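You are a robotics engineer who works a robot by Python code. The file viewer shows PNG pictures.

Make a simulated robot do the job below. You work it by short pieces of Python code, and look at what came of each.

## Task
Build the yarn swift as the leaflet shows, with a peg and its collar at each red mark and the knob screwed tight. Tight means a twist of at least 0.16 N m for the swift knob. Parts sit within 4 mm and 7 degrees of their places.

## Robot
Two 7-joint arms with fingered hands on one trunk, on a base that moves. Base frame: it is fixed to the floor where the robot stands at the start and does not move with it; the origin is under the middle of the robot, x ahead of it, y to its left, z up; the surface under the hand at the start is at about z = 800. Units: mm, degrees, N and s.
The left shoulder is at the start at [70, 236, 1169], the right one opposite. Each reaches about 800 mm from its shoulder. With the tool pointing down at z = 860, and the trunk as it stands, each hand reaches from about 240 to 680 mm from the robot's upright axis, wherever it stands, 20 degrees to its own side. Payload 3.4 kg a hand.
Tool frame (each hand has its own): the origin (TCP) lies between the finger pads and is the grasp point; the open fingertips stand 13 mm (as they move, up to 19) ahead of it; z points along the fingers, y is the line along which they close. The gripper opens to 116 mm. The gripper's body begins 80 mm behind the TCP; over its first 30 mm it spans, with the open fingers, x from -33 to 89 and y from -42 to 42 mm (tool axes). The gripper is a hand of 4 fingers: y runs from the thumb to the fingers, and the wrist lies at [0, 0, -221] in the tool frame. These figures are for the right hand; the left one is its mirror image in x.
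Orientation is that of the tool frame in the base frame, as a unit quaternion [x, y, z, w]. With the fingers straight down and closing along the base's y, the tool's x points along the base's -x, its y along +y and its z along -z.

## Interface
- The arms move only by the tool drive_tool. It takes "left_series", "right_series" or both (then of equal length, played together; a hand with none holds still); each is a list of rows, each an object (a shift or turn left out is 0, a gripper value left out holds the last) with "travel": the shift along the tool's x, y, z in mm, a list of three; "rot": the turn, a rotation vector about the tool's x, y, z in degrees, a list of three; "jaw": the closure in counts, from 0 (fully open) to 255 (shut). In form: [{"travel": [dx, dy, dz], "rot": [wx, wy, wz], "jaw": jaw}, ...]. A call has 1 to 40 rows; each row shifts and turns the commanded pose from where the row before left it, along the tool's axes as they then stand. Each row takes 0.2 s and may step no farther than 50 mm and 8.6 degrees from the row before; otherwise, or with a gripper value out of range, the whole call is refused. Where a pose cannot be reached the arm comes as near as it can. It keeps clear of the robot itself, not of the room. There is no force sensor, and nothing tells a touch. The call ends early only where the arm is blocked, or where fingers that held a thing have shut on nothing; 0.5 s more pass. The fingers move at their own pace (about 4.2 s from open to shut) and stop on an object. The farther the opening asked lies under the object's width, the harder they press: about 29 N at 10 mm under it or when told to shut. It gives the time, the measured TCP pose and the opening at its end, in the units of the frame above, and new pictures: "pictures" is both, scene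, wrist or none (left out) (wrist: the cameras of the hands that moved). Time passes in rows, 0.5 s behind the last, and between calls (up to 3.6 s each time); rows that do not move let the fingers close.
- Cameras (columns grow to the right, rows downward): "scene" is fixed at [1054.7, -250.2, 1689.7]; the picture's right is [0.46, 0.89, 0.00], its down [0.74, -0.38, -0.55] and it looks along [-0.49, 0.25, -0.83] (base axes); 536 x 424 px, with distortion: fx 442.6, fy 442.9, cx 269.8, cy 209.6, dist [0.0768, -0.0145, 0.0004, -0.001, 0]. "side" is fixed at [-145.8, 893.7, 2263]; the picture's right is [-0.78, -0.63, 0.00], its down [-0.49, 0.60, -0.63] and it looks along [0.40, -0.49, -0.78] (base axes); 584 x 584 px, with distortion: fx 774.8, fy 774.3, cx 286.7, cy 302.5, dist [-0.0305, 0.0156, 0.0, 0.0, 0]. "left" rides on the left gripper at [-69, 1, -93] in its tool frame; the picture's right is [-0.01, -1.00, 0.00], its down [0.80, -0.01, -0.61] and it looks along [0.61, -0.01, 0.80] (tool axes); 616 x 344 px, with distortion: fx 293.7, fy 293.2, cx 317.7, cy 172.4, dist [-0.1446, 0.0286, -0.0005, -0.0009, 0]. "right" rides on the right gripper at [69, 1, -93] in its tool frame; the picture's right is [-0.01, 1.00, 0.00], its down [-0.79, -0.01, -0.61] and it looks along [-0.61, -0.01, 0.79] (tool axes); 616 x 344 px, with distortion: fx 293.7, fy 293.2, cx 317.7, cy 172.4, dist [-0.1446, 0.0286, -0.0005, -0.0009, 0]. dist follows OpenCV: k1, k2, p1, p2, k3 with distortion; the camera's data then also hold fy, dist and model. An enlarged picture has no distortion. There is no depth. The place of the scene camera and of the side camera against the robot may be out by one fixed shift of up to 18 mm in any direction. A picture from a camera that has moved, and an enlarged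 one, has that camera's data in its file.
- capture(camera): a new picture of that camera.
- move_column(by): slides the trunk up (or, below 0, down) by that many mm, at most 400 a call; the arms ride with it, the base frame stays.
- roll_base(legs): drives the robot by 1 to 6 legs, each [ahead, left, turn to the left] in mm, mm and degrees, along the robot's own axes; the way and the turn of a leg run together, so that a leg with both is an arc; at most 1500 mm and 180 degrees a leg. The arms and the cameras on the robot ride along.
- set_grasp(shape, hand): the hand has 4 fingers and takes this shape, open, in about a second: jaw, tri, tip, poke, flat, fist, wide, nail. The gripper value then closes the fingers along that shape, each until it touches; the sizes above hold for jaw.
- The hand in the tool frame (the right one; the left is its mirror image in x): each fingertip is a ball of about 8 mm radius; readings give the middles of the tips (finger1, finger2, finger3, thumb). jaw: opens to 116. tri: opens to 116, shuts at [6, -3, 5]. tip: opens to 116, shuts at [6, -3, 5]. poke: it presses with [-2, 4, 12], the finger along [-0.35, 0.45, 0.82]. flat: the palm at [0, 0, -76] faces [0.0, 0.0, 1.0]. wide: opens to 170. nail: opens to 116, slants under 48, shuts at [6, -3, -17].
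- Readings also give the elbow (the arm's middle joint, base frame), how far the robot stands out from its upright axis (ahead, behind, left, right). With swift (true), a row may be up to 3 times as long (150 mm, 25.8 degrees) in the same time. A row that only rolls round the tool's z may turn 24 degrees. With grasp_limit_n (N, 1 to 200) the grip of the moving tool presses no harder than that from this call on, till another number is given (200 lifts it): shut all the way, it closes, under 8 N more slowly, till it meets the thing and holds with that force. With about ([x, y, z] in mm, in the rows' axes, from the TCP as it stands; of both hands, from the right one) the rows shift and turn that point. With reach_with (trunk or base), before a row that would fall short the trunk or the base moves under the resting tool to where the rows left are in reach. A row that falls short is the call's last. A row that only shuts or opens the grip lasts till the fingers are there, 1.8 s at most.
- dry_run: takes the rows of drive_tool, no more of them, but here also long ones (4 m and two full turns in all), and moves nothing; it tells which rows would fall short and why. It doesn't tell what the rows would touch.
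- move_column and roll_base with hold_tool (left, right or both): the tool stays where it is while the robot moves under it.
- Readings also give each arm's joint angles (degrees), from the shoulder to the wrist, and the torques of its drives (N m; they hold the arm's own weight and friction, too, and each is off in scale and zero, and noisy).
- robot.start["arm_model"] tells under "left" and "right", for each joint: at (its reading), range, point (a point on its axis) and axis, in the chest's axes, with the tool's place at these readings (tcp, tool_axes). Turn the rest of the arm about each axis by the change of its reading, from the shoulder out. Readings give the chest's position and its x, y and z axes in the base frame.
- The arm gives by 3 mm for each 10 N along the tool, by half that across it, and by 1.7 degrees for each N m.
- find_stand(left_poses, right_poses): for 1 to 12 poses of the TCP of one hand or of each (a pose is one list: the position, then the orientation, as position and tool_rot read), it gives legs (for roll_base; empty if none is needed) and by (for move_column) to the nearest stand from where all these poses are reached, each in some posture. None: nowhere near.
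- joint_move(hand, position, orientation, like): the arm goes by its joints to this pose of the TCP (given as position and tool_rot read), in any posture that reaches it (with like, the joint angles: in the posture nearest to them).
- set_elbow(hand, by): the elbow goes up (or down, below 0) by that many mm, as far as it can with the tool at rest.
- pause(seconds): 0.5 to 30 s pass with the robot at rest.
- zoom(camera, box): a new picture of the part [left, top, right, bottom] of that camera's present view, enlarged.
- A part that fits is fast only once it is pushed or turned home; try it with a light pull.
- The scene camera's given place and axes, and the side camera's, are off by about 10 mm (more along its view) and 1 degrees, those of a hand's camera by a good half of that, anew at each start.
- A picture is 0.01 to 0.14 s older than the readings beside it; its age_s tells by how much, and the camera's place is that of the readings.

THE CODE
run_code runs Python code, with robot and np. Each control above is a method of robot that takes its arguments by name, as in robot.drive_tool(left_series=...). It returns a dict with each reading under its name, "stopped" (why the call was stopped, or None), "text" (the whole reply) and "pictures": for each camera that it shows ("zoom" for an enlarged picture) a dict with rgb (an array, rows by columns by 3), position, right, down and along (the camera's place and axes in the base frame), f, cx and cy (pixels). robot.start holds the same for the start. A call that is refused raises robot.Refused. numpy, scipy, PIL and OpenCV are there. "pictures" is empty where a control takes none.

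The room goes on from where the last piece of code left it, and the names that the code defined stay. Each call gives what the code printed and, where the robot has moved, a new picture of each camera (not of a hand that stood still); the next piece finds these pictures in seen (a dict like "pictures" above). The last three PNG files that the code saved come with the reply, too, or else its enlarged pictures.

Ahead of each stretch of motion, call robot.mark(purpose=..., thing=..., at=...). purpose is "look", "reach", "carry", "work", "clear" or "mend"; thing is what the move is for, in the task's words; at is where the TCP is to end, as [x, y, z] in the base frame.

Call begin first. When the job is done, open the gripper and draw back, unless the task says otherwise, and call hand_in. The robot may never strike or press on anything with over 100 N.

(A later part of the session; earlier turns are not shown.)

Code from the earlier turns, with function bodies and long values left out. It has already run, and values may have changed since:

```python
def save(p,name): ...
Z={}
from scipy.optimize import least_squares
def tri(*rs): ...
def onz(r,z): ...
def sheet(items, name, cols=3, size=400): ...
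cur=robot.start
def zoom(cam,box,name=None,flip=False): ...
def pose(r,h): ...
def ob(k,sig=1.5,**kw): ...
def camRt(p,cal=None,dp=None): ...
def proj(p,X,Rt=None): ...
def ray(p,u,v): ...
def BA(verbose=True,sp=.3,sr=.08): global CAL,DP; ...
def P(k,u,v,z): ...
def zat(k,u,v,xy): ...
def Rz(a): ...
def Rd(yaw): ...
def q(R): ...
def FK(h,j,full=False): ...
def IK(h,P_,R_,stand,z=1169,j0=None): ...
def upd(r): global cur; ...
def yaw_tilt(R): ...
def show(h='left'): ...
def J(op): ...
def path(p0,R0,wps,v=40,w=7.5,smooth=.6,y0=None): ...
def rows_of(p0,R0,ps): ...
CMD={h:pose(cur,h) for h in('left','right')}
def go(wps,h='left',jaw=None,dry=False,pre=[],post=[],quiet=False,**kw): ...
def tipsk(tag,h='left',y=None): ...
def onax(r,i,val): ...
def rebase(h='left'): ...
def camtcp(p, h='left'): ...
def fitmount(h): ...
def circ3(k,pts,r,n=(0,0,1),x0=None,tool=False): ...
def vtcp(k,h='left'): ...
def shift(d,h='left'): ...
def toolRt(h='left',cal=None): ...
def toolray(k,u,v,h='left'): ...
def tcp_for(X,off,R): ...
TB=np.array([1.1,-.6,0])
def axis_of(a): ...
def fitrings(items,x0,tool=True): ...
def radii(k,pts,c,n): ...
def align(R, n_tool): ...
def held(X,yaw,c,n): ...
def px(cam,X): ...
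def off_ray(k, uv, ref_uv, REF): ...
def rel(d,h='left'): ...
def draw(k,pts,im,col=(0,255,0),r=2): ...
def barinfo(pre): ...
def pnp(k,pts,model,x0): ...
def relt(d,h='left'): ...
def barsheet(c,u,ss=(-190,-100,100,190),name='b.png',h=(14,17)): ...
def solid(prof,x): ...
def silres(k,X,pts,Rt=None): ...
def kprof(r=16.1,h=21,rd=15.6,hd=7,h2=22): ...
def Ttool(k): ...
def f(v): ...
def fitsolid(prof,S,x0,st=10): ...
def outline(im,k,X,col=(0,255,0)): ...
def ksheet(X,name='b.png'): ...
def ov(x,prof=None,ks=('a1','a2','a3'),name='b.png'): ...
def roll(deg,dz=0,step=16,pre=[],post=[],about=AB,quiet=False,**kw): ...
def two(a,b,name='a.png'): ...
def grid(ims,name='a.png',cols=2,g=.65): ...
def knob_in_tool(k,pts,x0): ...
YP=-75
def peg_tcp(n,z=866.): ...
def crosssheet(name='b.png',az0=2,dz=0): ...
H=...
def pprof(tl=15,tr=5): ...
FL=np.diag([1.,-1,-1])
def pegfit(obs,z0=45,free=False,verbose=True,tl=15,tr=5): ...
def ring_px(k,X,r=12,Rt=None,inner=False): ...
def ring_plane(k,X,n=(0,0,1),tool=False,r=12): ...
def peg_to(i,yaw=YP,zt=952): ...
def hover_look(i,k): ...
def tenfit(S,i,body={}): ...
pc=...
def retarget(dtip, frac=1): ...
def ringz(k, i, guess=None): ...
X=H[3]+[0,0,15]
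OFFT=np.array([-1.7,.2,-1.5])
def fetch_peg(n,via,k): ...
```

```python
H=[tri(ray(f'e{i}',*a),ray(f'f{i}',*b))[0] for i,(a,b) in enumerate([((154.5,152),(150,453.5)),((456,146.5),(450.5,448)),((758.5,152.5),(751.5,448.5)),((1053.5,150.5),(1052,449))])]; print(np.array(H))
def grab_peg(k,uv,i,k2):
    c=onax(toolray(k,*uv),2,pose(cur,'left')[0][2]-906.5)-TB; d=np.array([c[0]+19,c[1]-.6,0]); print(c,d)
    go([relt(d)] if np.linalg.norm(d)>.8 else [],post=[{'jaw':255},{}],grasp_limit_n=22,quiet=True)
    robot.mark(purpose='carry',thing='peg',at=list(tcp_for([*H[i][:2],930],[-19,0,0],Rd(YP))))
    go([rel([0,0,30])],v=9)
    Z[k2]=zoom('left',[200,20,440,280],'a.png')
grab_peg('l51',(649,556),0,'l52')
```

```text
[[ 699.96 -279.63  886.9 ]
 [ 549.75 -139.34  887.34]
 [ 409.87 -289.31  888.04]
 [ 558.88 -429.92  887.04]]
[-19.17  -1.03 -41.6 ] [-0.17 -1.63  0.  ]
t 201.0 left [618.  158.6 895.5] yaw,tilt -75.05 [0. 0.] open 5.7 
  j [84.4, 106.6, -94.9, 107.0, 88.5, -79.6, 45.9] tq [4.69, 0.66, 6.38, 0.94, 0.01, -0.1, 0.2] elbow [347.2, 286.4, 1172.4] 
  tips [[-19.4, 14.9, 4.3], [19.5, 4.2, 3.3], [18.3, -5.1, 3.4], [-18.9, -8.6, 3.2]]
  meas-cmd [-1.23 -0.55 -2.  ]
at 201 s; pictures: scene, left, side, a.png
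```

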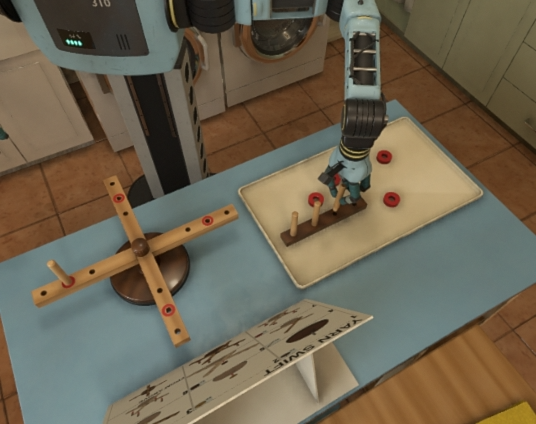

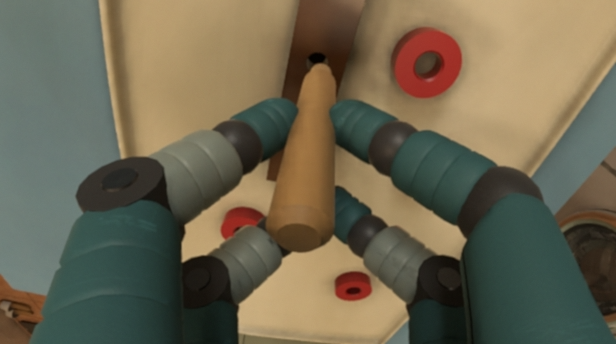

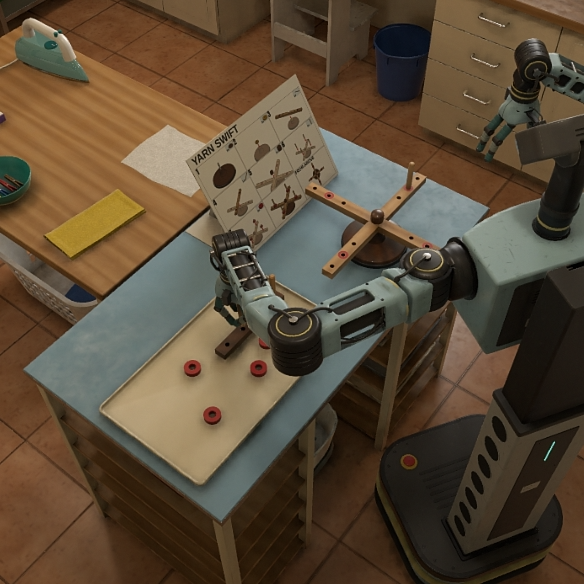

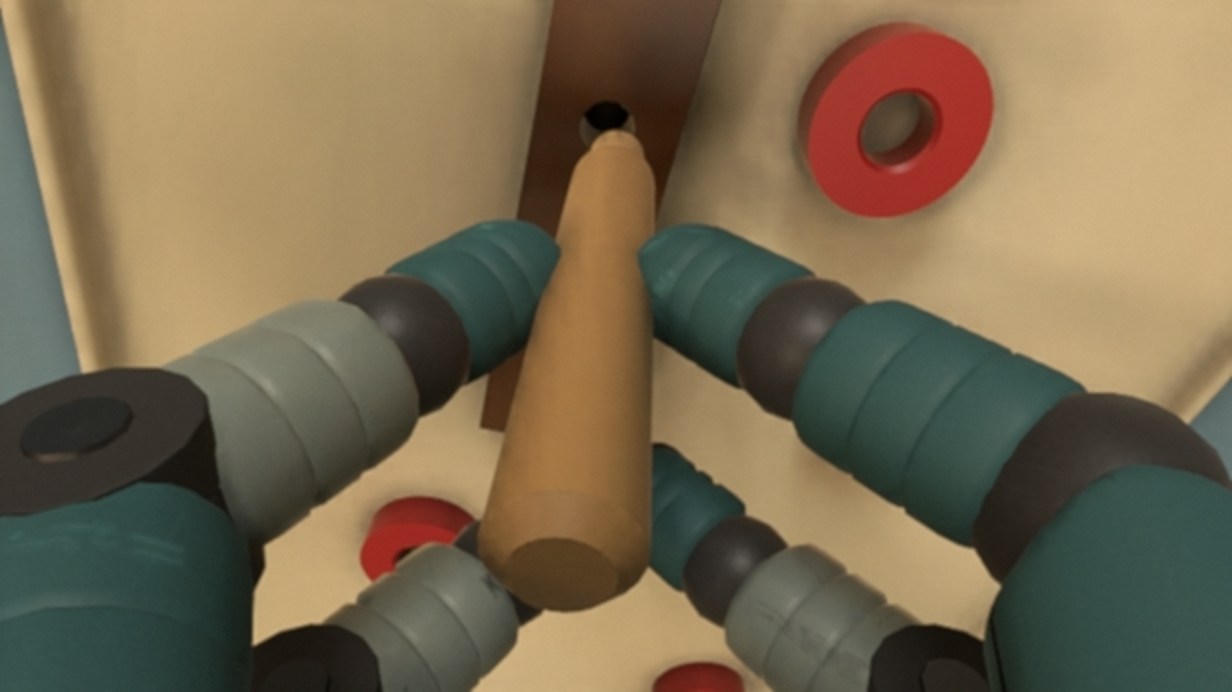

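```python
pc,pn=pegfit([('l52','body',[(573,175),(560,220),(528,335),(505,430),(488,500),(478,548),(508,592),(563,611),(620,595),(651,548),(652,480),(652,380),(655,215),(653,180),(614,143)]),('l52','ten',[(616,129),(594,143),(641,145)]),('l52','topc',(561,573))])
def peg_to(i,off,yaw=YP,zt=952):
    h=H[i]-np.array(off); c=pc-TB; p0=CMD['left'][0]+CMD['left'][1]@c
    u=(h-p0)[:2]; u/=np.linalg.norm(u)
    return [held([*(p0[:2]+[-3,0]),min(zt,945)-8],YP,c,pn)+(28,),held([*(p0[:2]+u*70),zt],YP,c,pn),held([*(h[:2]-u*25),zt],yaw,c,pn),held([*h[:2],932],yaw,c,pn)+(22,),held(h+[0,0,22],yaw,c,pn)+(8,)]
def hover_look(i,k='x',verbose=True):
    Z[k]=zoom('left',[265,10,375,130]); X=H[i]+[0,0,15]
    sheet([('a1','scene',px('scene',X),18),('a2','side',px('side',X),20),('a3','left',(320,72),40)],'c.png',3,480)
    R=pose(cur,'left')[1]; c,n_,e=ringz(k,i); d=R@(c-pc-15.7*pn)
    print('hole minus tip',d,n_,e,'peg axis',R@pn); return d
go(peg_to(0,[.7,-1,-1]),smooth=1,post=[{}])
d=hover_look(0)
```

```text
shoulder [-16.94   0.07  42.18] axis [ 0.   -0.06  1.  ] tilt [ 3.5  -0.01] rest [-0. -0.  0.  0. -0.] 
 sd [0.12 0.07 0.22 0.06 0.17 1.   1.   1.   0.05 0.05] 
 res [-0.4  0.5  1.7 -0.3 -1.7  0.2  2.3 -1.6  0.8 -0.   0.3 -0.6  0.8 -1.2 -0.5  0.8 -0.9 -0.1 -0.4  1.5 -0.  -0.   0.   0.1 -0. ]
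t 206.1 left [ 692.7 -262.1  951.4] yaw,tilt -74.96 [ 0.61 -3.35] open 5.6 
  j [88.4, 31.0, -86.9, 66.4, 84.5, -90.6, 80.8] tq [18.42, 0.1, 5.72, 1.2, -0.07, 0.07, 0.16] elbow [524.0, 4.1, 1167.4] 
  tips [[-18.9, 13.6, 4.2], [19.5, 4.2, 3.3], [18.3, -5.1, 3.4], [-19.9, -9.4, 4.4]]
  meas-cmd [ 1.24 -0.07 -0.56]
hole minus tip [ 0.18 -0.54 -6.47] 67 0.04 peg axis [-0.   -0.01 -1.  ]
at 206 s; pictures: scene, left, side, c.png
```

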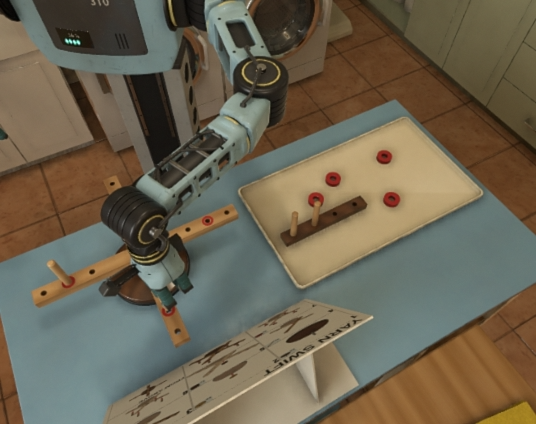

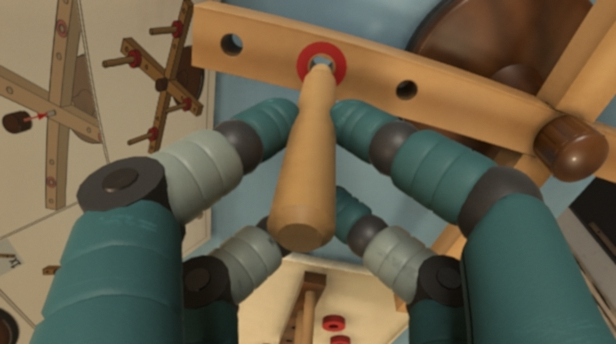

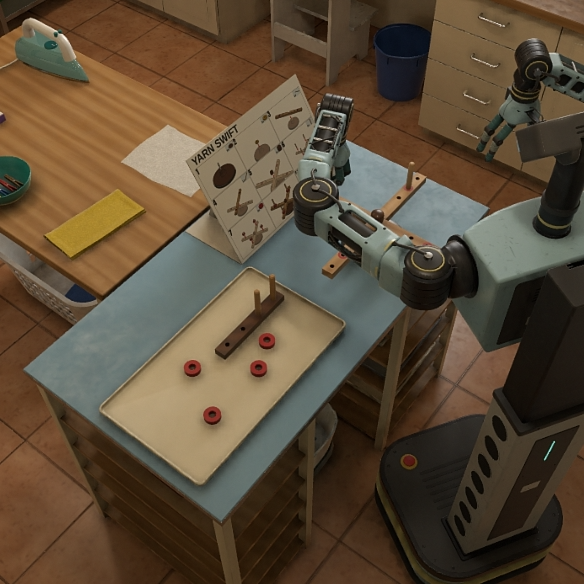

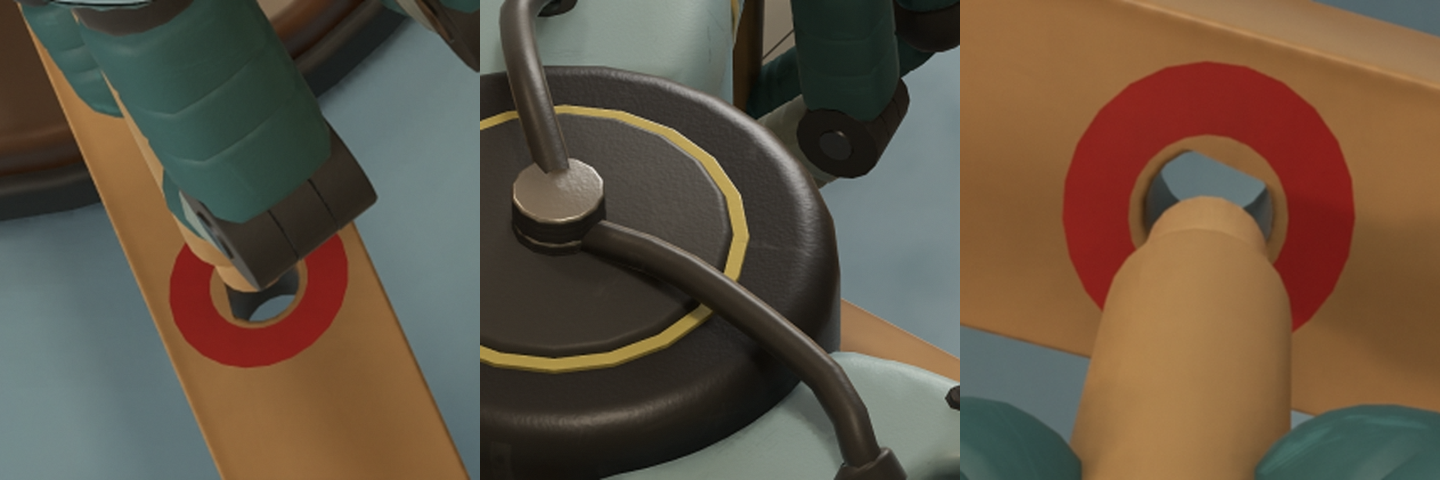

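```python
def refit_tip(k,ten,body):
    global pc
    pr=pprof(15.7,5); a=np.degrees([np.arcsin(-pn[1]),np.arcsin(-pn[0])]); x0=np.r_[FL@pc,a]
    s=least_squares(lambda v:np.concatenate([silres(k,solid(pr['ten'],x0+np.r_[v,0,0,0]),ten,Ttool(k)),silres(k,solid(pr['body'],x0+np.r_[v,0,0,0]),body,Ttool(k))]),np.zeros(2)+1e-3,x_scale=1)
    print('tip shift',s.x,s.fun.round(2)); pc=pc+FL@np.r_[s.x,0]
refit_tip('a3',[(1208,195),(1150,225),(1265,228)],[(1203,229),(1112,280),(1288,290)])
c,n_,e=ringz('x',0); d=pose(cur,'left')[1]@(c-pc-15.7*pn); print(d)
h=ring_plane('a1',H[0])[0]; print(h,silres('a1',solid(pprof(15.7,5)['ten'],np.r_[h-d+[0,0,15.7],0,0]),[(217,272),(227,286),(243,292)]))
```

```text
tip shift [0.24 0.26] [-0.13  0.24  0.27 -0.17  0.05  0.03]
[ 0.49 -0.71 -6.45]
[ 699.73 -279.59  886.9 ] [0.13 0.22 0.17]
at 206 s; pictures: none, as the robot has not moved
```

```python
def insert(i,d,gain=.8):
    d=np.array(d)*[gain,gain,1]
    go([rel(d*[1,1,.5]),rel(d+[0,0,-4])],v=3,quiet=True)
    d=hover_look(i)
    if d[2]>2:
        robot.mark(purpose='work',thing='peg',at=list(rel([0,0,d[2]-19])[0]))
        go([rel([0,0,d[2]-19])],v=5); d=hover_look(i)
    return d
d=insert(0,d)
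```

```text
hole minus tip [0.   0.03 4.09] 67 0.04 peg axis [-0. -0. -1.]
t 208.7 left [ 691.7 -263.1  926.2] yaw,tilt -74.89 [ 0.68 -3.26] open 4.8 
  j [85.9, 30.7, -87.3, 65.9, 83.2, -88.2, 80.8] tq [17.58, -0.14, 4.97, 1.36, -0.15, 0.09, 0.14] elbow [523.8, -0.6, 1158.5] 
  tips [[-19.2, 12.8, 3.9], [19.5, 4.2, 3.3], [18.3, -5.1, 3.4], [-19.2, -10.4, 5.2]]
  meas-cmd [-0.15 -0.5  -0.39]
hole minus tip [ 1.39  0.6  15.35] 68 0.04 peg axis [-0. -0. -1.]
at 209 s; pictures: scene, left, side, c.png
```

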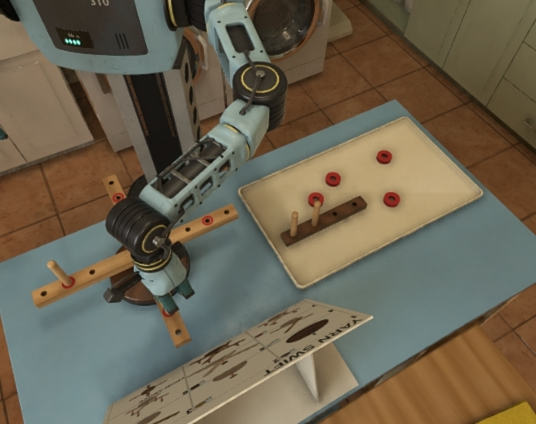

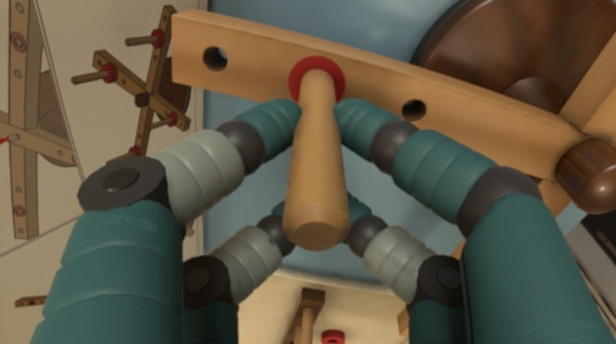

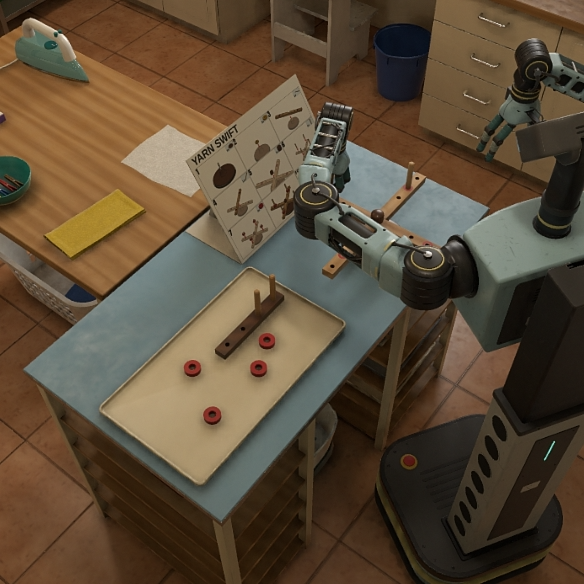

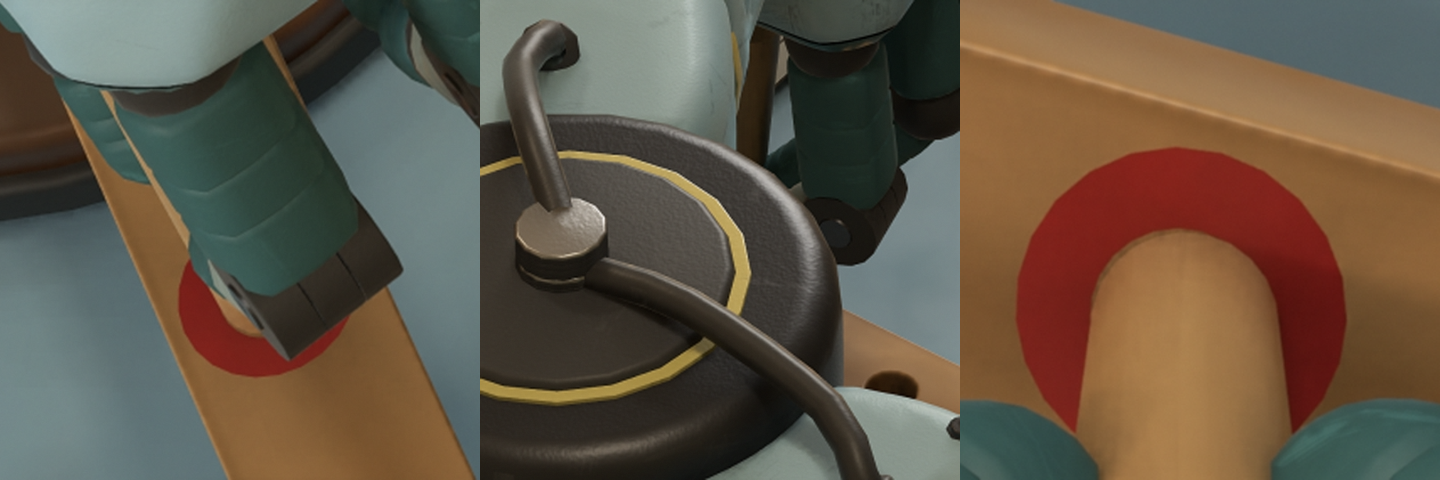

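```python
def let_go_peg():
    robot.mark(purpose='clear',thing='peg',at=list(rel([-10,40,18])[0]))
    go([rel([0,0,2.5])],post=[{'jaw':J(28)}],quiet=True,smooth=.1)
let_go_peg()
OFFT=np.array([-.3,-.2,-2])
fetch_peg('p2',[rel([-10,40,15])+(20,),([650,-90,962],YP)],'l53')
crosssheet()
```

```text
t 214.7 left [620.4 104.1 868.2] yaw,tilt -74.89 [-0.02  0.16] open 28.6 
  j [78.5, 99.1, -94.3, 108.9, 86.6, -74.6, 55.6] tq [5.48, 0.76, 5.97, 1.01, -0.04, -0.04, 0.21] elbow [375.3, 272.1, 1170.3] 
  tips [[-18.9, 22.2, 3.6], [18.6, 22.5, 5.1], [19.5, -23.1, 5.2], [-18.9, -22.3, 4.8]]
  meas-cmd [-0.9 -0.2  0.2]
at 215 s; pictures: scene, left, side, a.png, b.png
```

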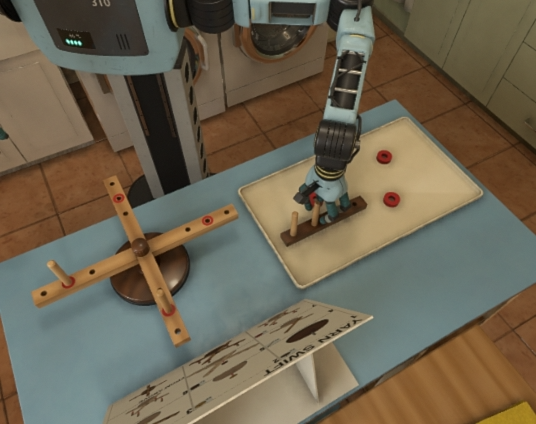

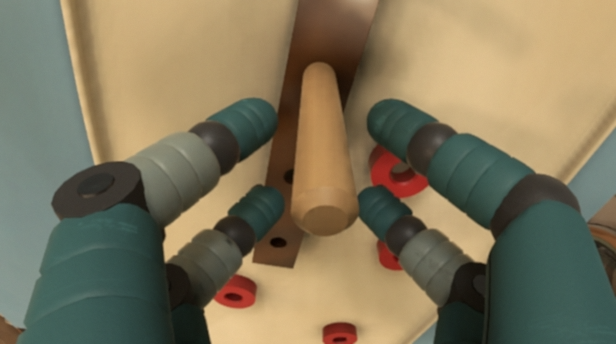

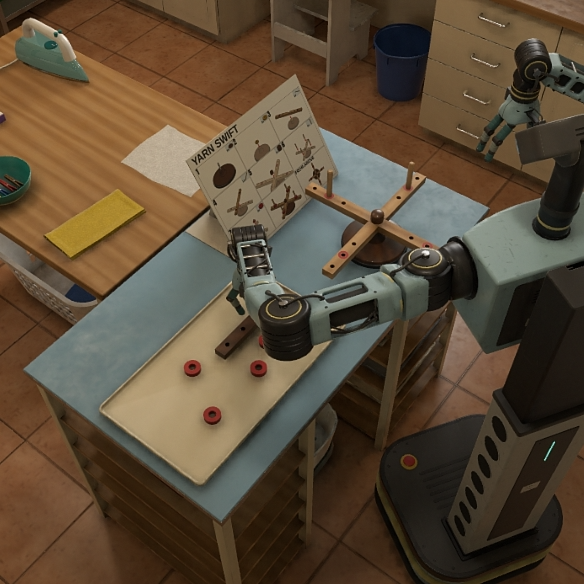

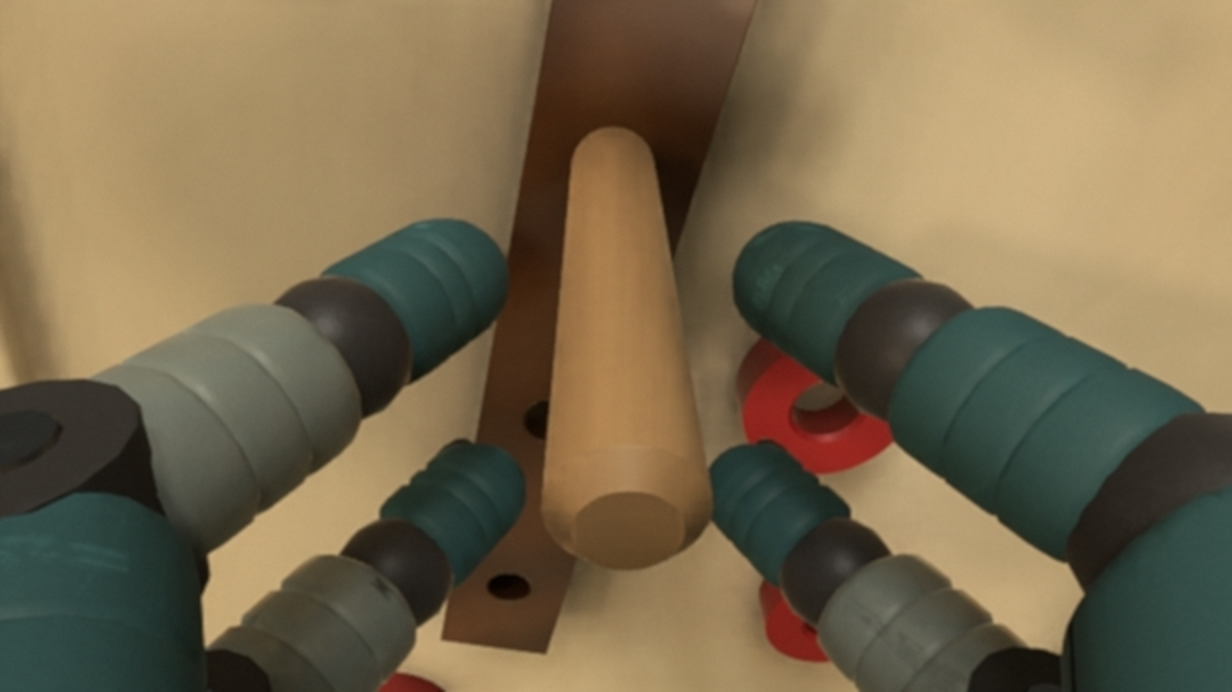

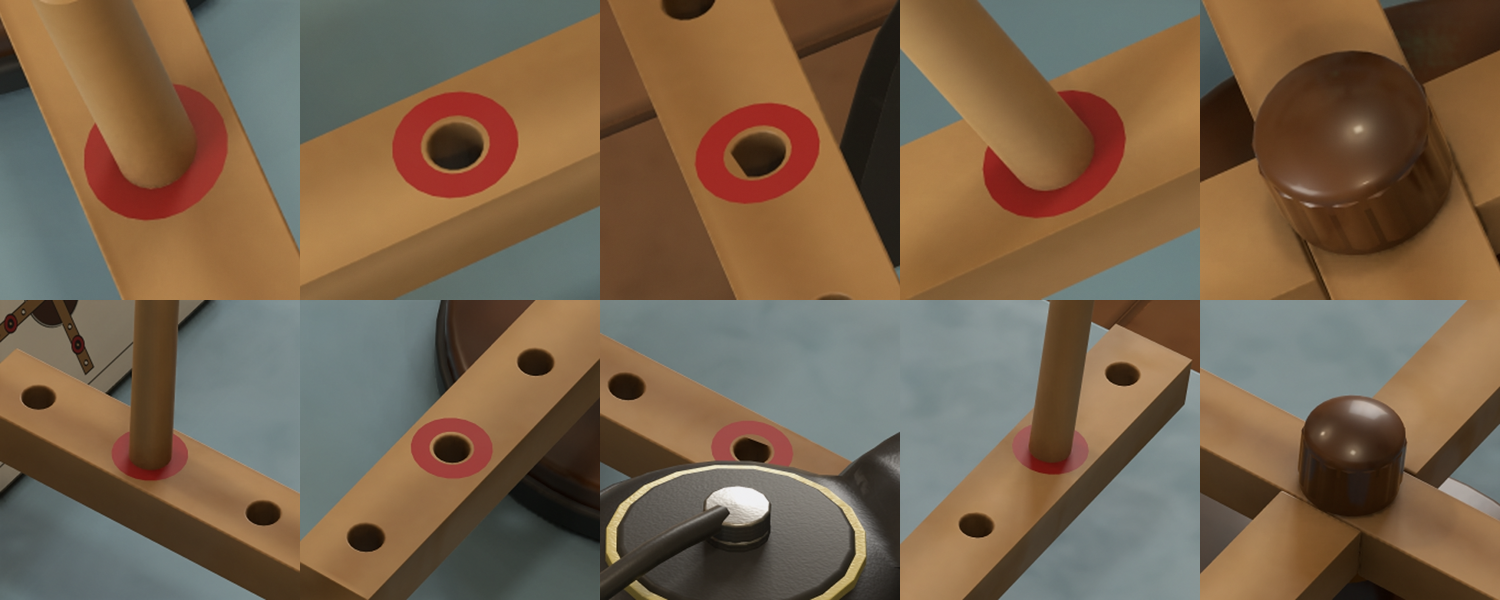

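```python
H[1]=tri(ray('e1',455,144.5),ray('f1',451.5,448))[0]; H[2]=tri(ray('e2',757.5,153),ray('f2',752,448))[0]; print(np.array(H))
def grab_peg(k,uv,i,k2):
    c=onax(toolray(k,*uv),2,pose(cur,'left')[0][2]-906.5)-TB; d=np.array([c[0]+19.3,c[1]-1.7,0]); print(c,d)
    go([relt(d)] if np.linalg.norm(d)>.8 else [],post=[{'jaw':255},{}],grasp_limit_n=22,quiet=True)
    robot.mark(purpose='carry',thing='peg',at=list(tcp_for([*H[i][:2],930],[-19,0,0],Rd(YP))))
    go([rel([0,0,30])],v=9)
    Z[k2]=zoom('left',[200,20,440,280],'a.png')
grab_peg('l53',(629,527),2,'l54')
```

```text
[[ 699.96 -279.63  886.9 ]
 [ 549.38 -139.36  887.58]
 [ 409.87 -289.55  888.04]
 [ 558.88 -429.92  887.04]]
[-18.95   0.42 -38.3 ] [ 0.35 -1.28  0.  ]
t 218.2 left [619.9 103.5 898. ] yaw,tilt -74.89 [-0.09  0.07] open 6.5 
  j [80.1, 100.5, -90.4, 110.4, 88.1, -79.8, 55.5] tq [6.13, 1.11, 6.2, 0.59, 0.05, -0.06, 0.19] elbow [369.0, 276.7, 1174.5] 
  tips [[-18.9, 13.6, 4.0], [19.1, 4.9, 4.5], [18.5, -5.1, 4.1], [-18.9, -10.7, 3.0]]
  meas-cmd [-0.08 -0.81  0.  ]
at 218 s; pictures: scene, left, side, a.png
```

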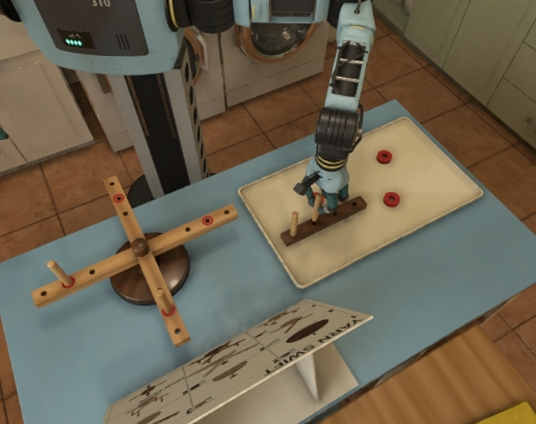

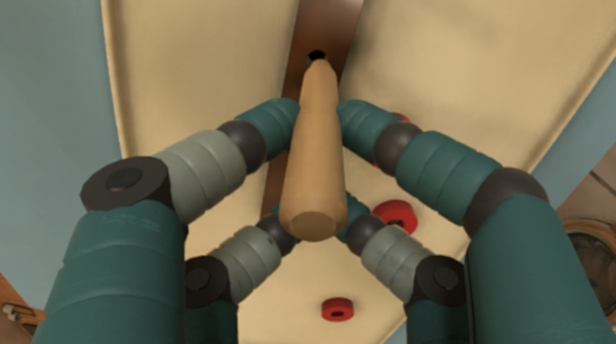

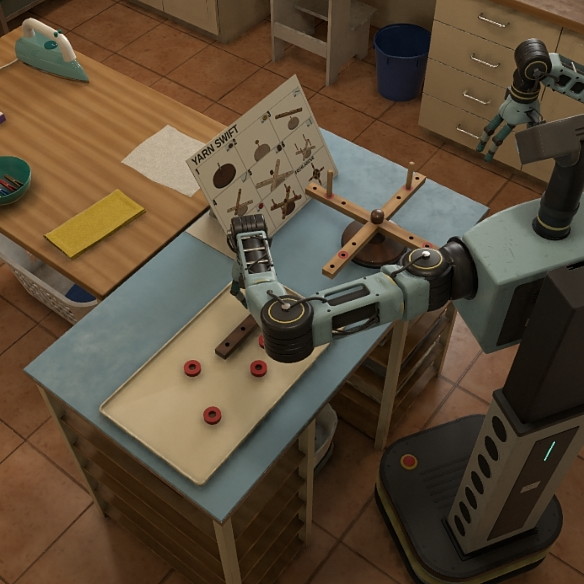

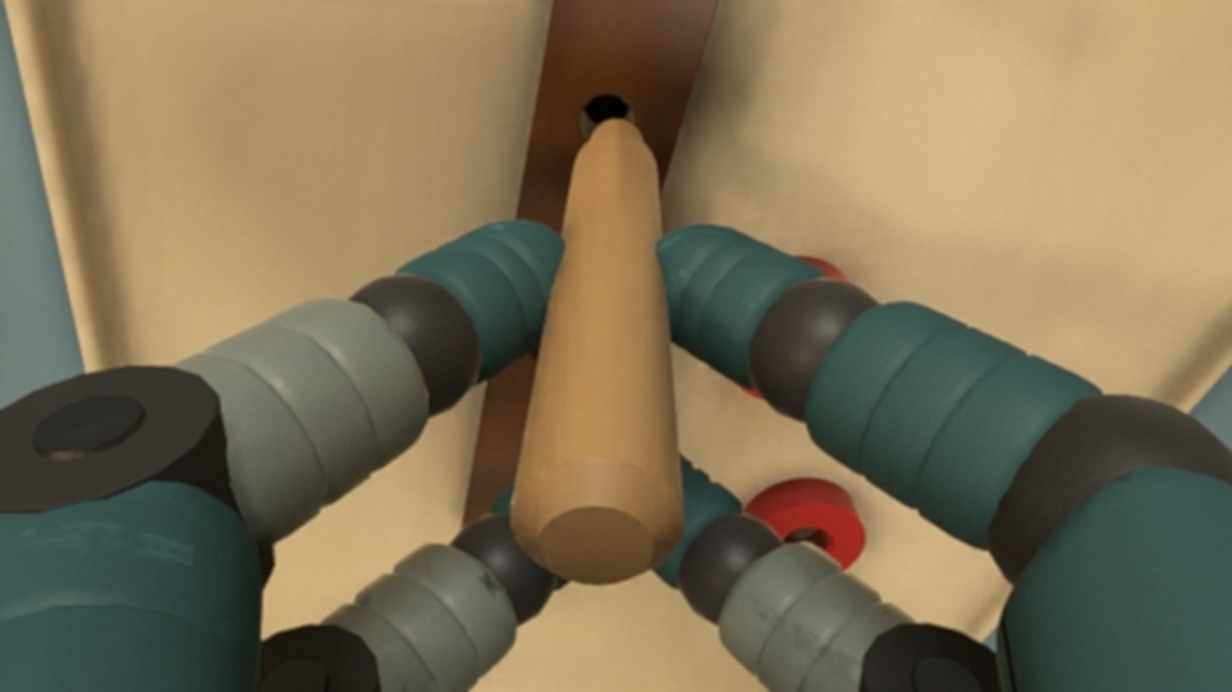

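```python
pc,pn=pegfit([('l54','body',[(572,170),(565,220),(541,335),(526,420),(517,480),(510,516),(540,567),(597,584),(655,565),(684,518),(679,455),(671,355),(662,220),(658,172),(615,130)]),('l54','ten',[(616,118),(593,133),(641,133)]),('l54','topc',(597,544))])
go(peg_to(2,[.8,-.5,-.8]),smooth=1,post=[{}])
d=hover_look(2)
```

```text
shoulder [-18.6   -0.34  43.52] axis [ 0.   -0.03  1.  ] tilt [ 1.95 -0.19] rest [-0.  0.  0.  0.  0.] 
 sd [0.12 0.07 0.23 0.06 0.15 1.   1.   1.   0.05 0.05] 
 res [ 1.5 -0.7  1.4  0.4 -1.6 -0.4  3.4 -1.2  0.4 -0.2 -0.3 -0.4  1.   0.8 -0.4  0.2 -0.1 -0.1 -0.9  1.6 -0.   0.   0.   0.   0. ]
t 223.3 left [ 403.9 -270.4  953.9] yaw,tilt -74.89 [ 0.4  -1.75] open 6.5 
  j [88.1, 31.2, -87.4, 121.8, 87.9, -93.4, 136.0] tq [12.9, -0.36, 5.49, 1.13, -0.11, 0.03, 0.16] elbow [525.7, 2.9, 1164.5] 
  tips [[-18.9, 13.6, 4.0], [19.1, 4.9, 4.5], [18.5, -5.1, 4.1], [-18.9, -10.7, 3.0]]
  meas-cmd [ 1.64 -0.07 -0.36]
hole minus tip [ 0.11  1.38 -7.05] 65 0.04 peg axis [-0.  0. -1.]
at 223 s; pictures: scene, left, side, c.png
```

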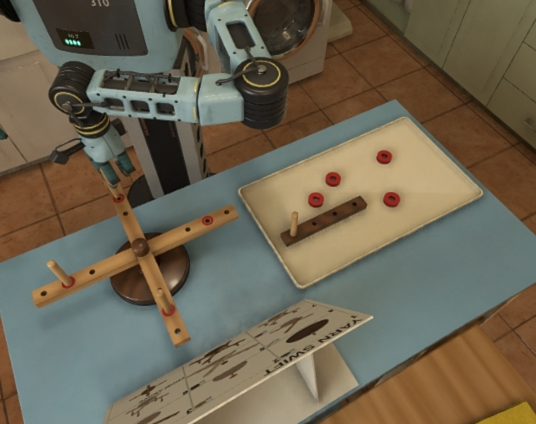

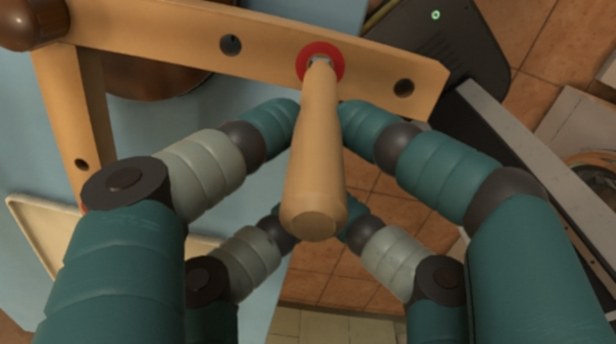

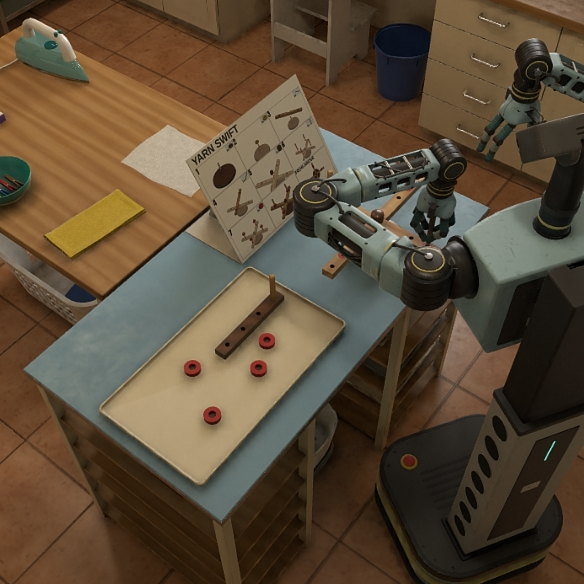

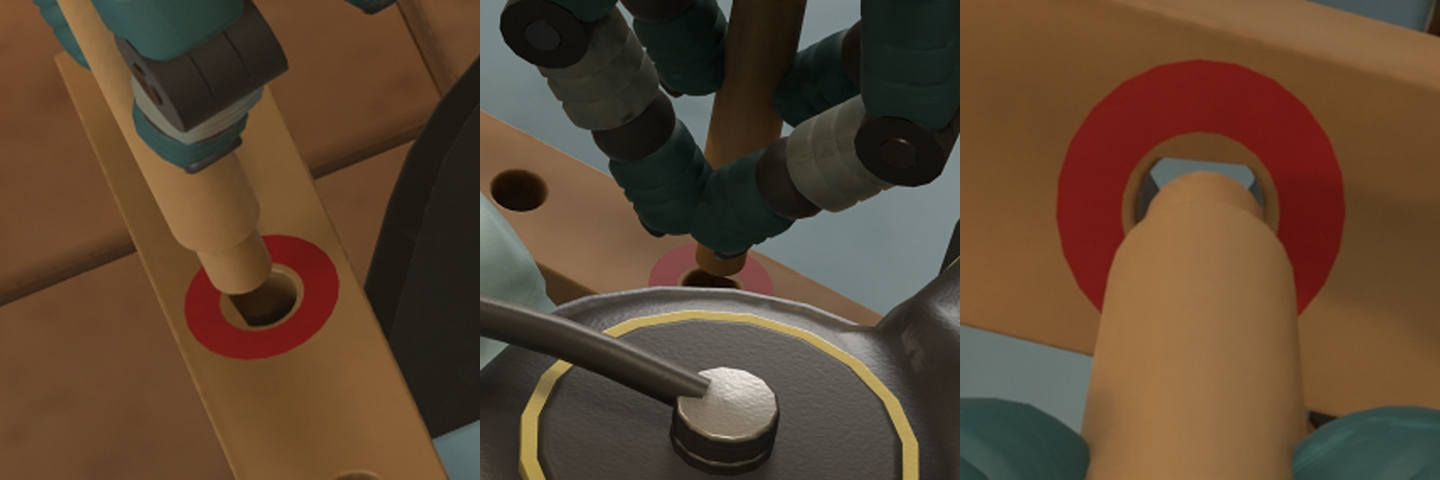

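```python
refit_tip('a3',[(1204,170),(1147,205),(1260,205)],[(1203,202),(1112,270),(1292,270)])
c,n_,e=ringz('x',2); d=pose(cur,'left')[1]@(c-pc-15.7*pn); print(d)
x=tenfit({'a1':[(208,275),(220,291),(240,294),(262,283),(271,265)],'a2':[(696,258),(703,272),(720,276),(744,265)]},2,{'a1':[(172,230),(195,251),(258,210),(240,240)]}); print(H[2]-x+[0,0,15.7])
d=insert(2,d,.85)
```

```text
tip shift [0.43 0.01] [ 0.    0.17  0.1  -0.16 -0.08  0.04]
[ 0.23  0.97 -7.05]
shoulder [ 409.21 -290.57  910.46] [-0.   0.1  0.  -0.1 -0.1 -0.   0.4 -0.  -0.2 -0.1  0.1 -0.2 -0.2]
[ 0.67  1.02 -6.72]
hole minus tip [ 0.33 -0.35  3.26] 66 0.03 peg axis [-0.  0. -1.]
t 226.0 left [ 402.  -270.7  928.1] yaw,tilt -74.89 [ 0.4  -1.75] open 6.0 
  j [85.5, 31.3, -89.9, 121.8, 84.1, -91.3, 136.0] tq [12.82, -0.67, 5.44, 0.94, -0.11, 0.03, 0.17] elbow [522.0, 4.3, 1152.3] 
  tips [[-18.9, 13.6, 4.0], [19.1, 4.9, 4.5], [18.5, -5.1, 4.1], [-19.2, -11.0, 4.3]]
  meas-cmd [-0.46 -1.2   0.63]
hole minus tip [ 0.67  0.24 15.91] 67 0.03 peg axis [-0.  0. -1.]
at 226 s; pictures: scene, left, side, c.png
```

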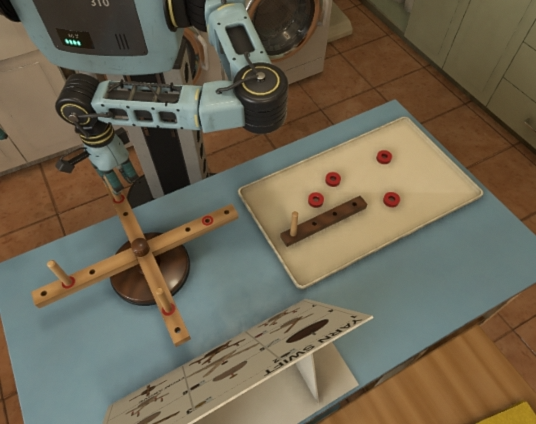

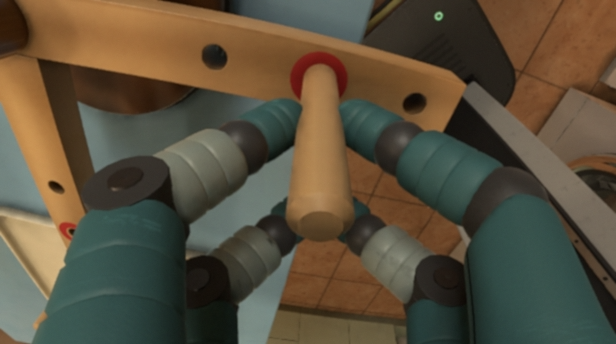

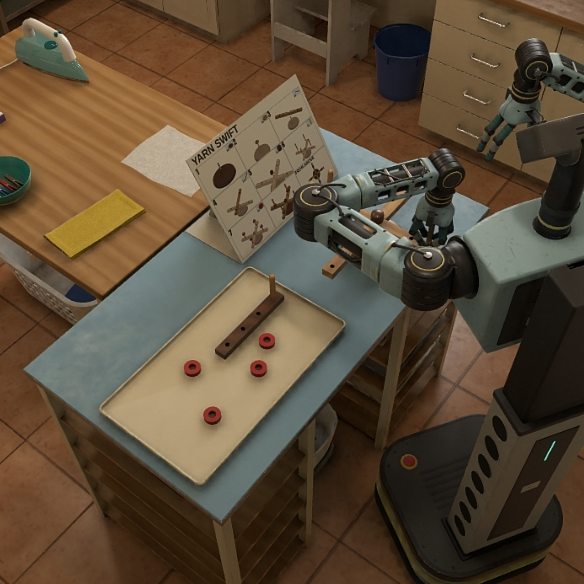

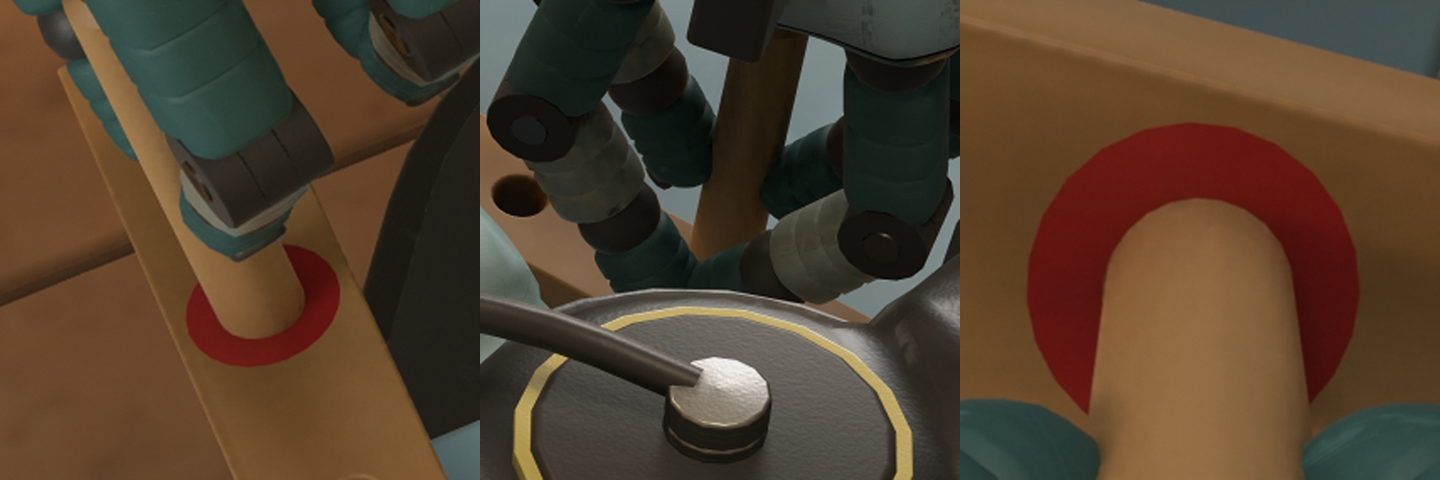

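```python
let_go_peg()
OFFT=np.array([1.0,-.2,-.5])
fetch_peg('p1',[rel([-10,42,15])+(20,),([520,-80,960],YP)],'l55')
crosssheet()
```

```text
t 231.9 left [622.7  47.3 866.9] yaw,tilt -75.05 [-0.25  0.05] open 30.2 
  j [73.6, 91.5, -88.5, 110.2, 85.2, -75.7, 64.7] tq [7.77, 1.33, 6.14, 1.23, -0.04, -0.04, 0.19] elbow [409.3, 253.7, 1166.2] 
  tips [[-19.3, 22.8, 4.3], [18.8, 21.2, 3.7], [18.8, -22.1, 3.7], [-19.0, -21.6, 4.3]]
  meas-cmd [ 0.79 -0.86  0.4 ]
at 232 s; pictures: scene, left, side, a.png, b.png
```

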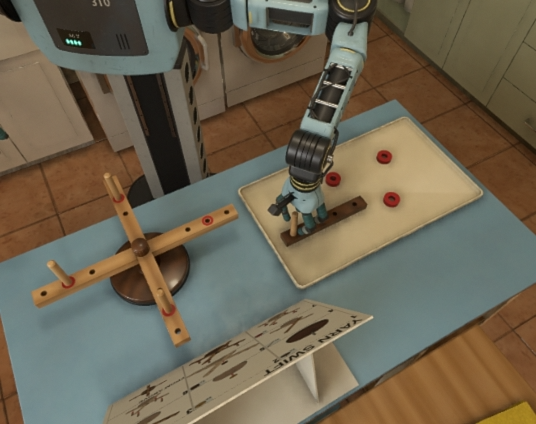

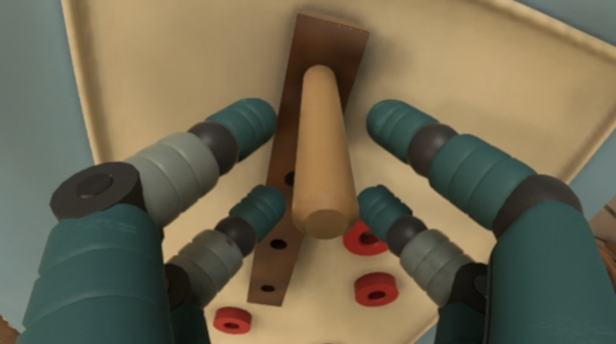

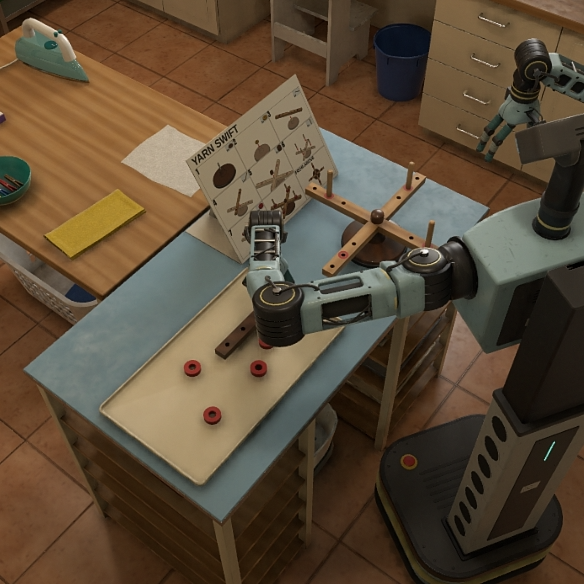

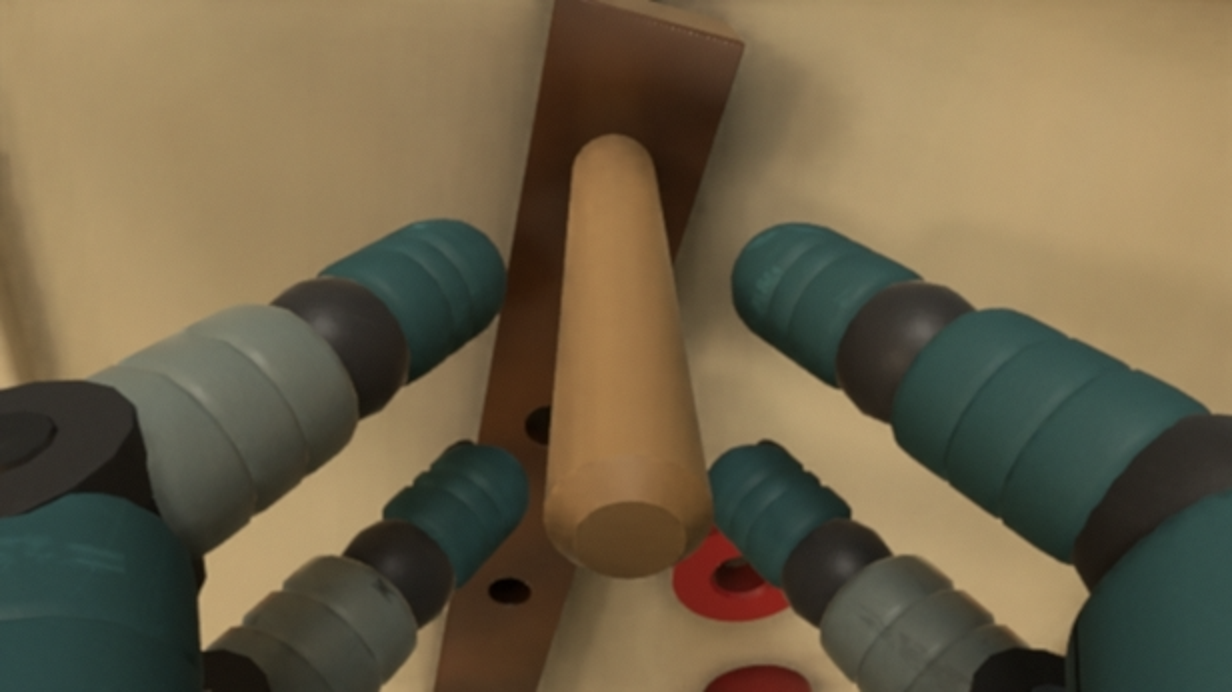

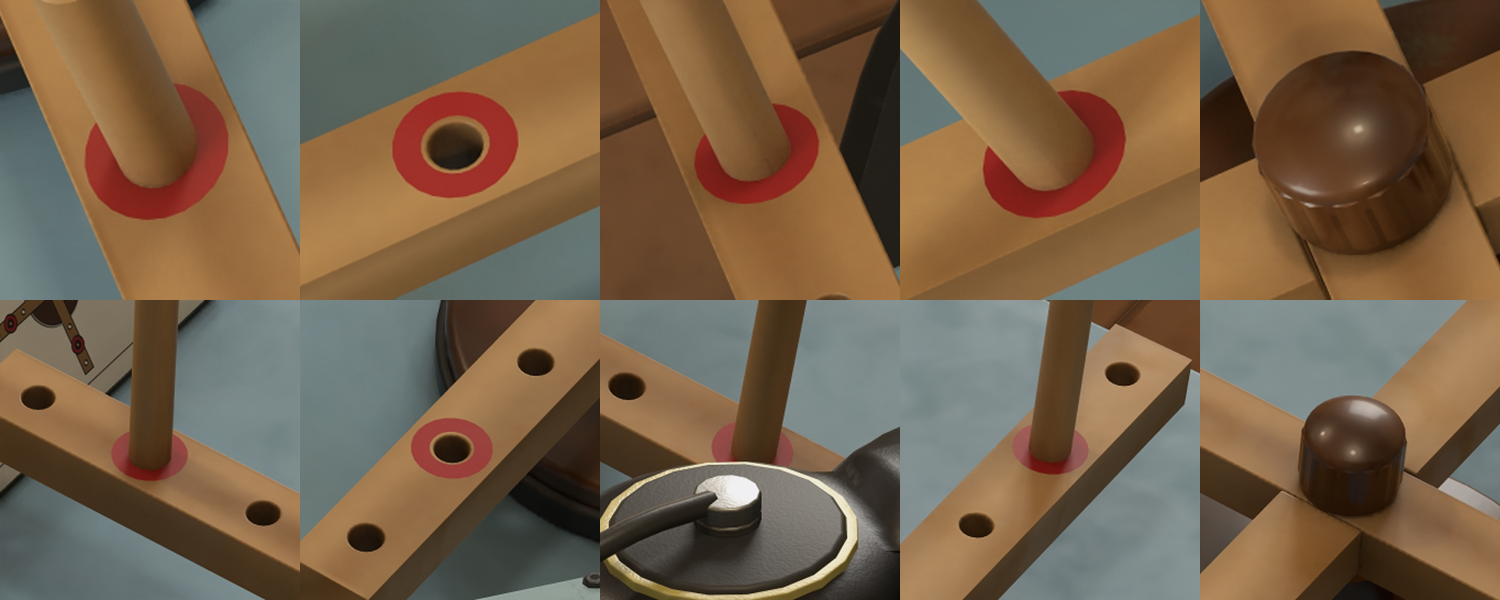

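```python
grab_peg('l55',(631,537),1,'l56')
```

```text
[-19.16   0.31 -39.6 ] [ 0.14 -1.39  0.  ]
t 236.2 left [620.8  46.7 896.6] yaw,tilt -75.05 [-0.25  0.05] open 8.1 
  j [75.5, 93.2, -85.3, 112.2, 87.1, -80.3, 64.7] tq [8.12, 1.55, 6.38, 0.86, 0.02, -0.12, 0.19] elbow [403.8, 259.7, 1171.0] 
  tips [[-18.8, 11.6, 4.4], [19.3, 5.8, 3.5], [18.6, -3.9, 3.7], [-18.8, -12.0, 3.2]]
  meas-cmd [ 0.27 -1.24  0.1 ]
at 236 s; pictures: scene, left, side, a.png
```

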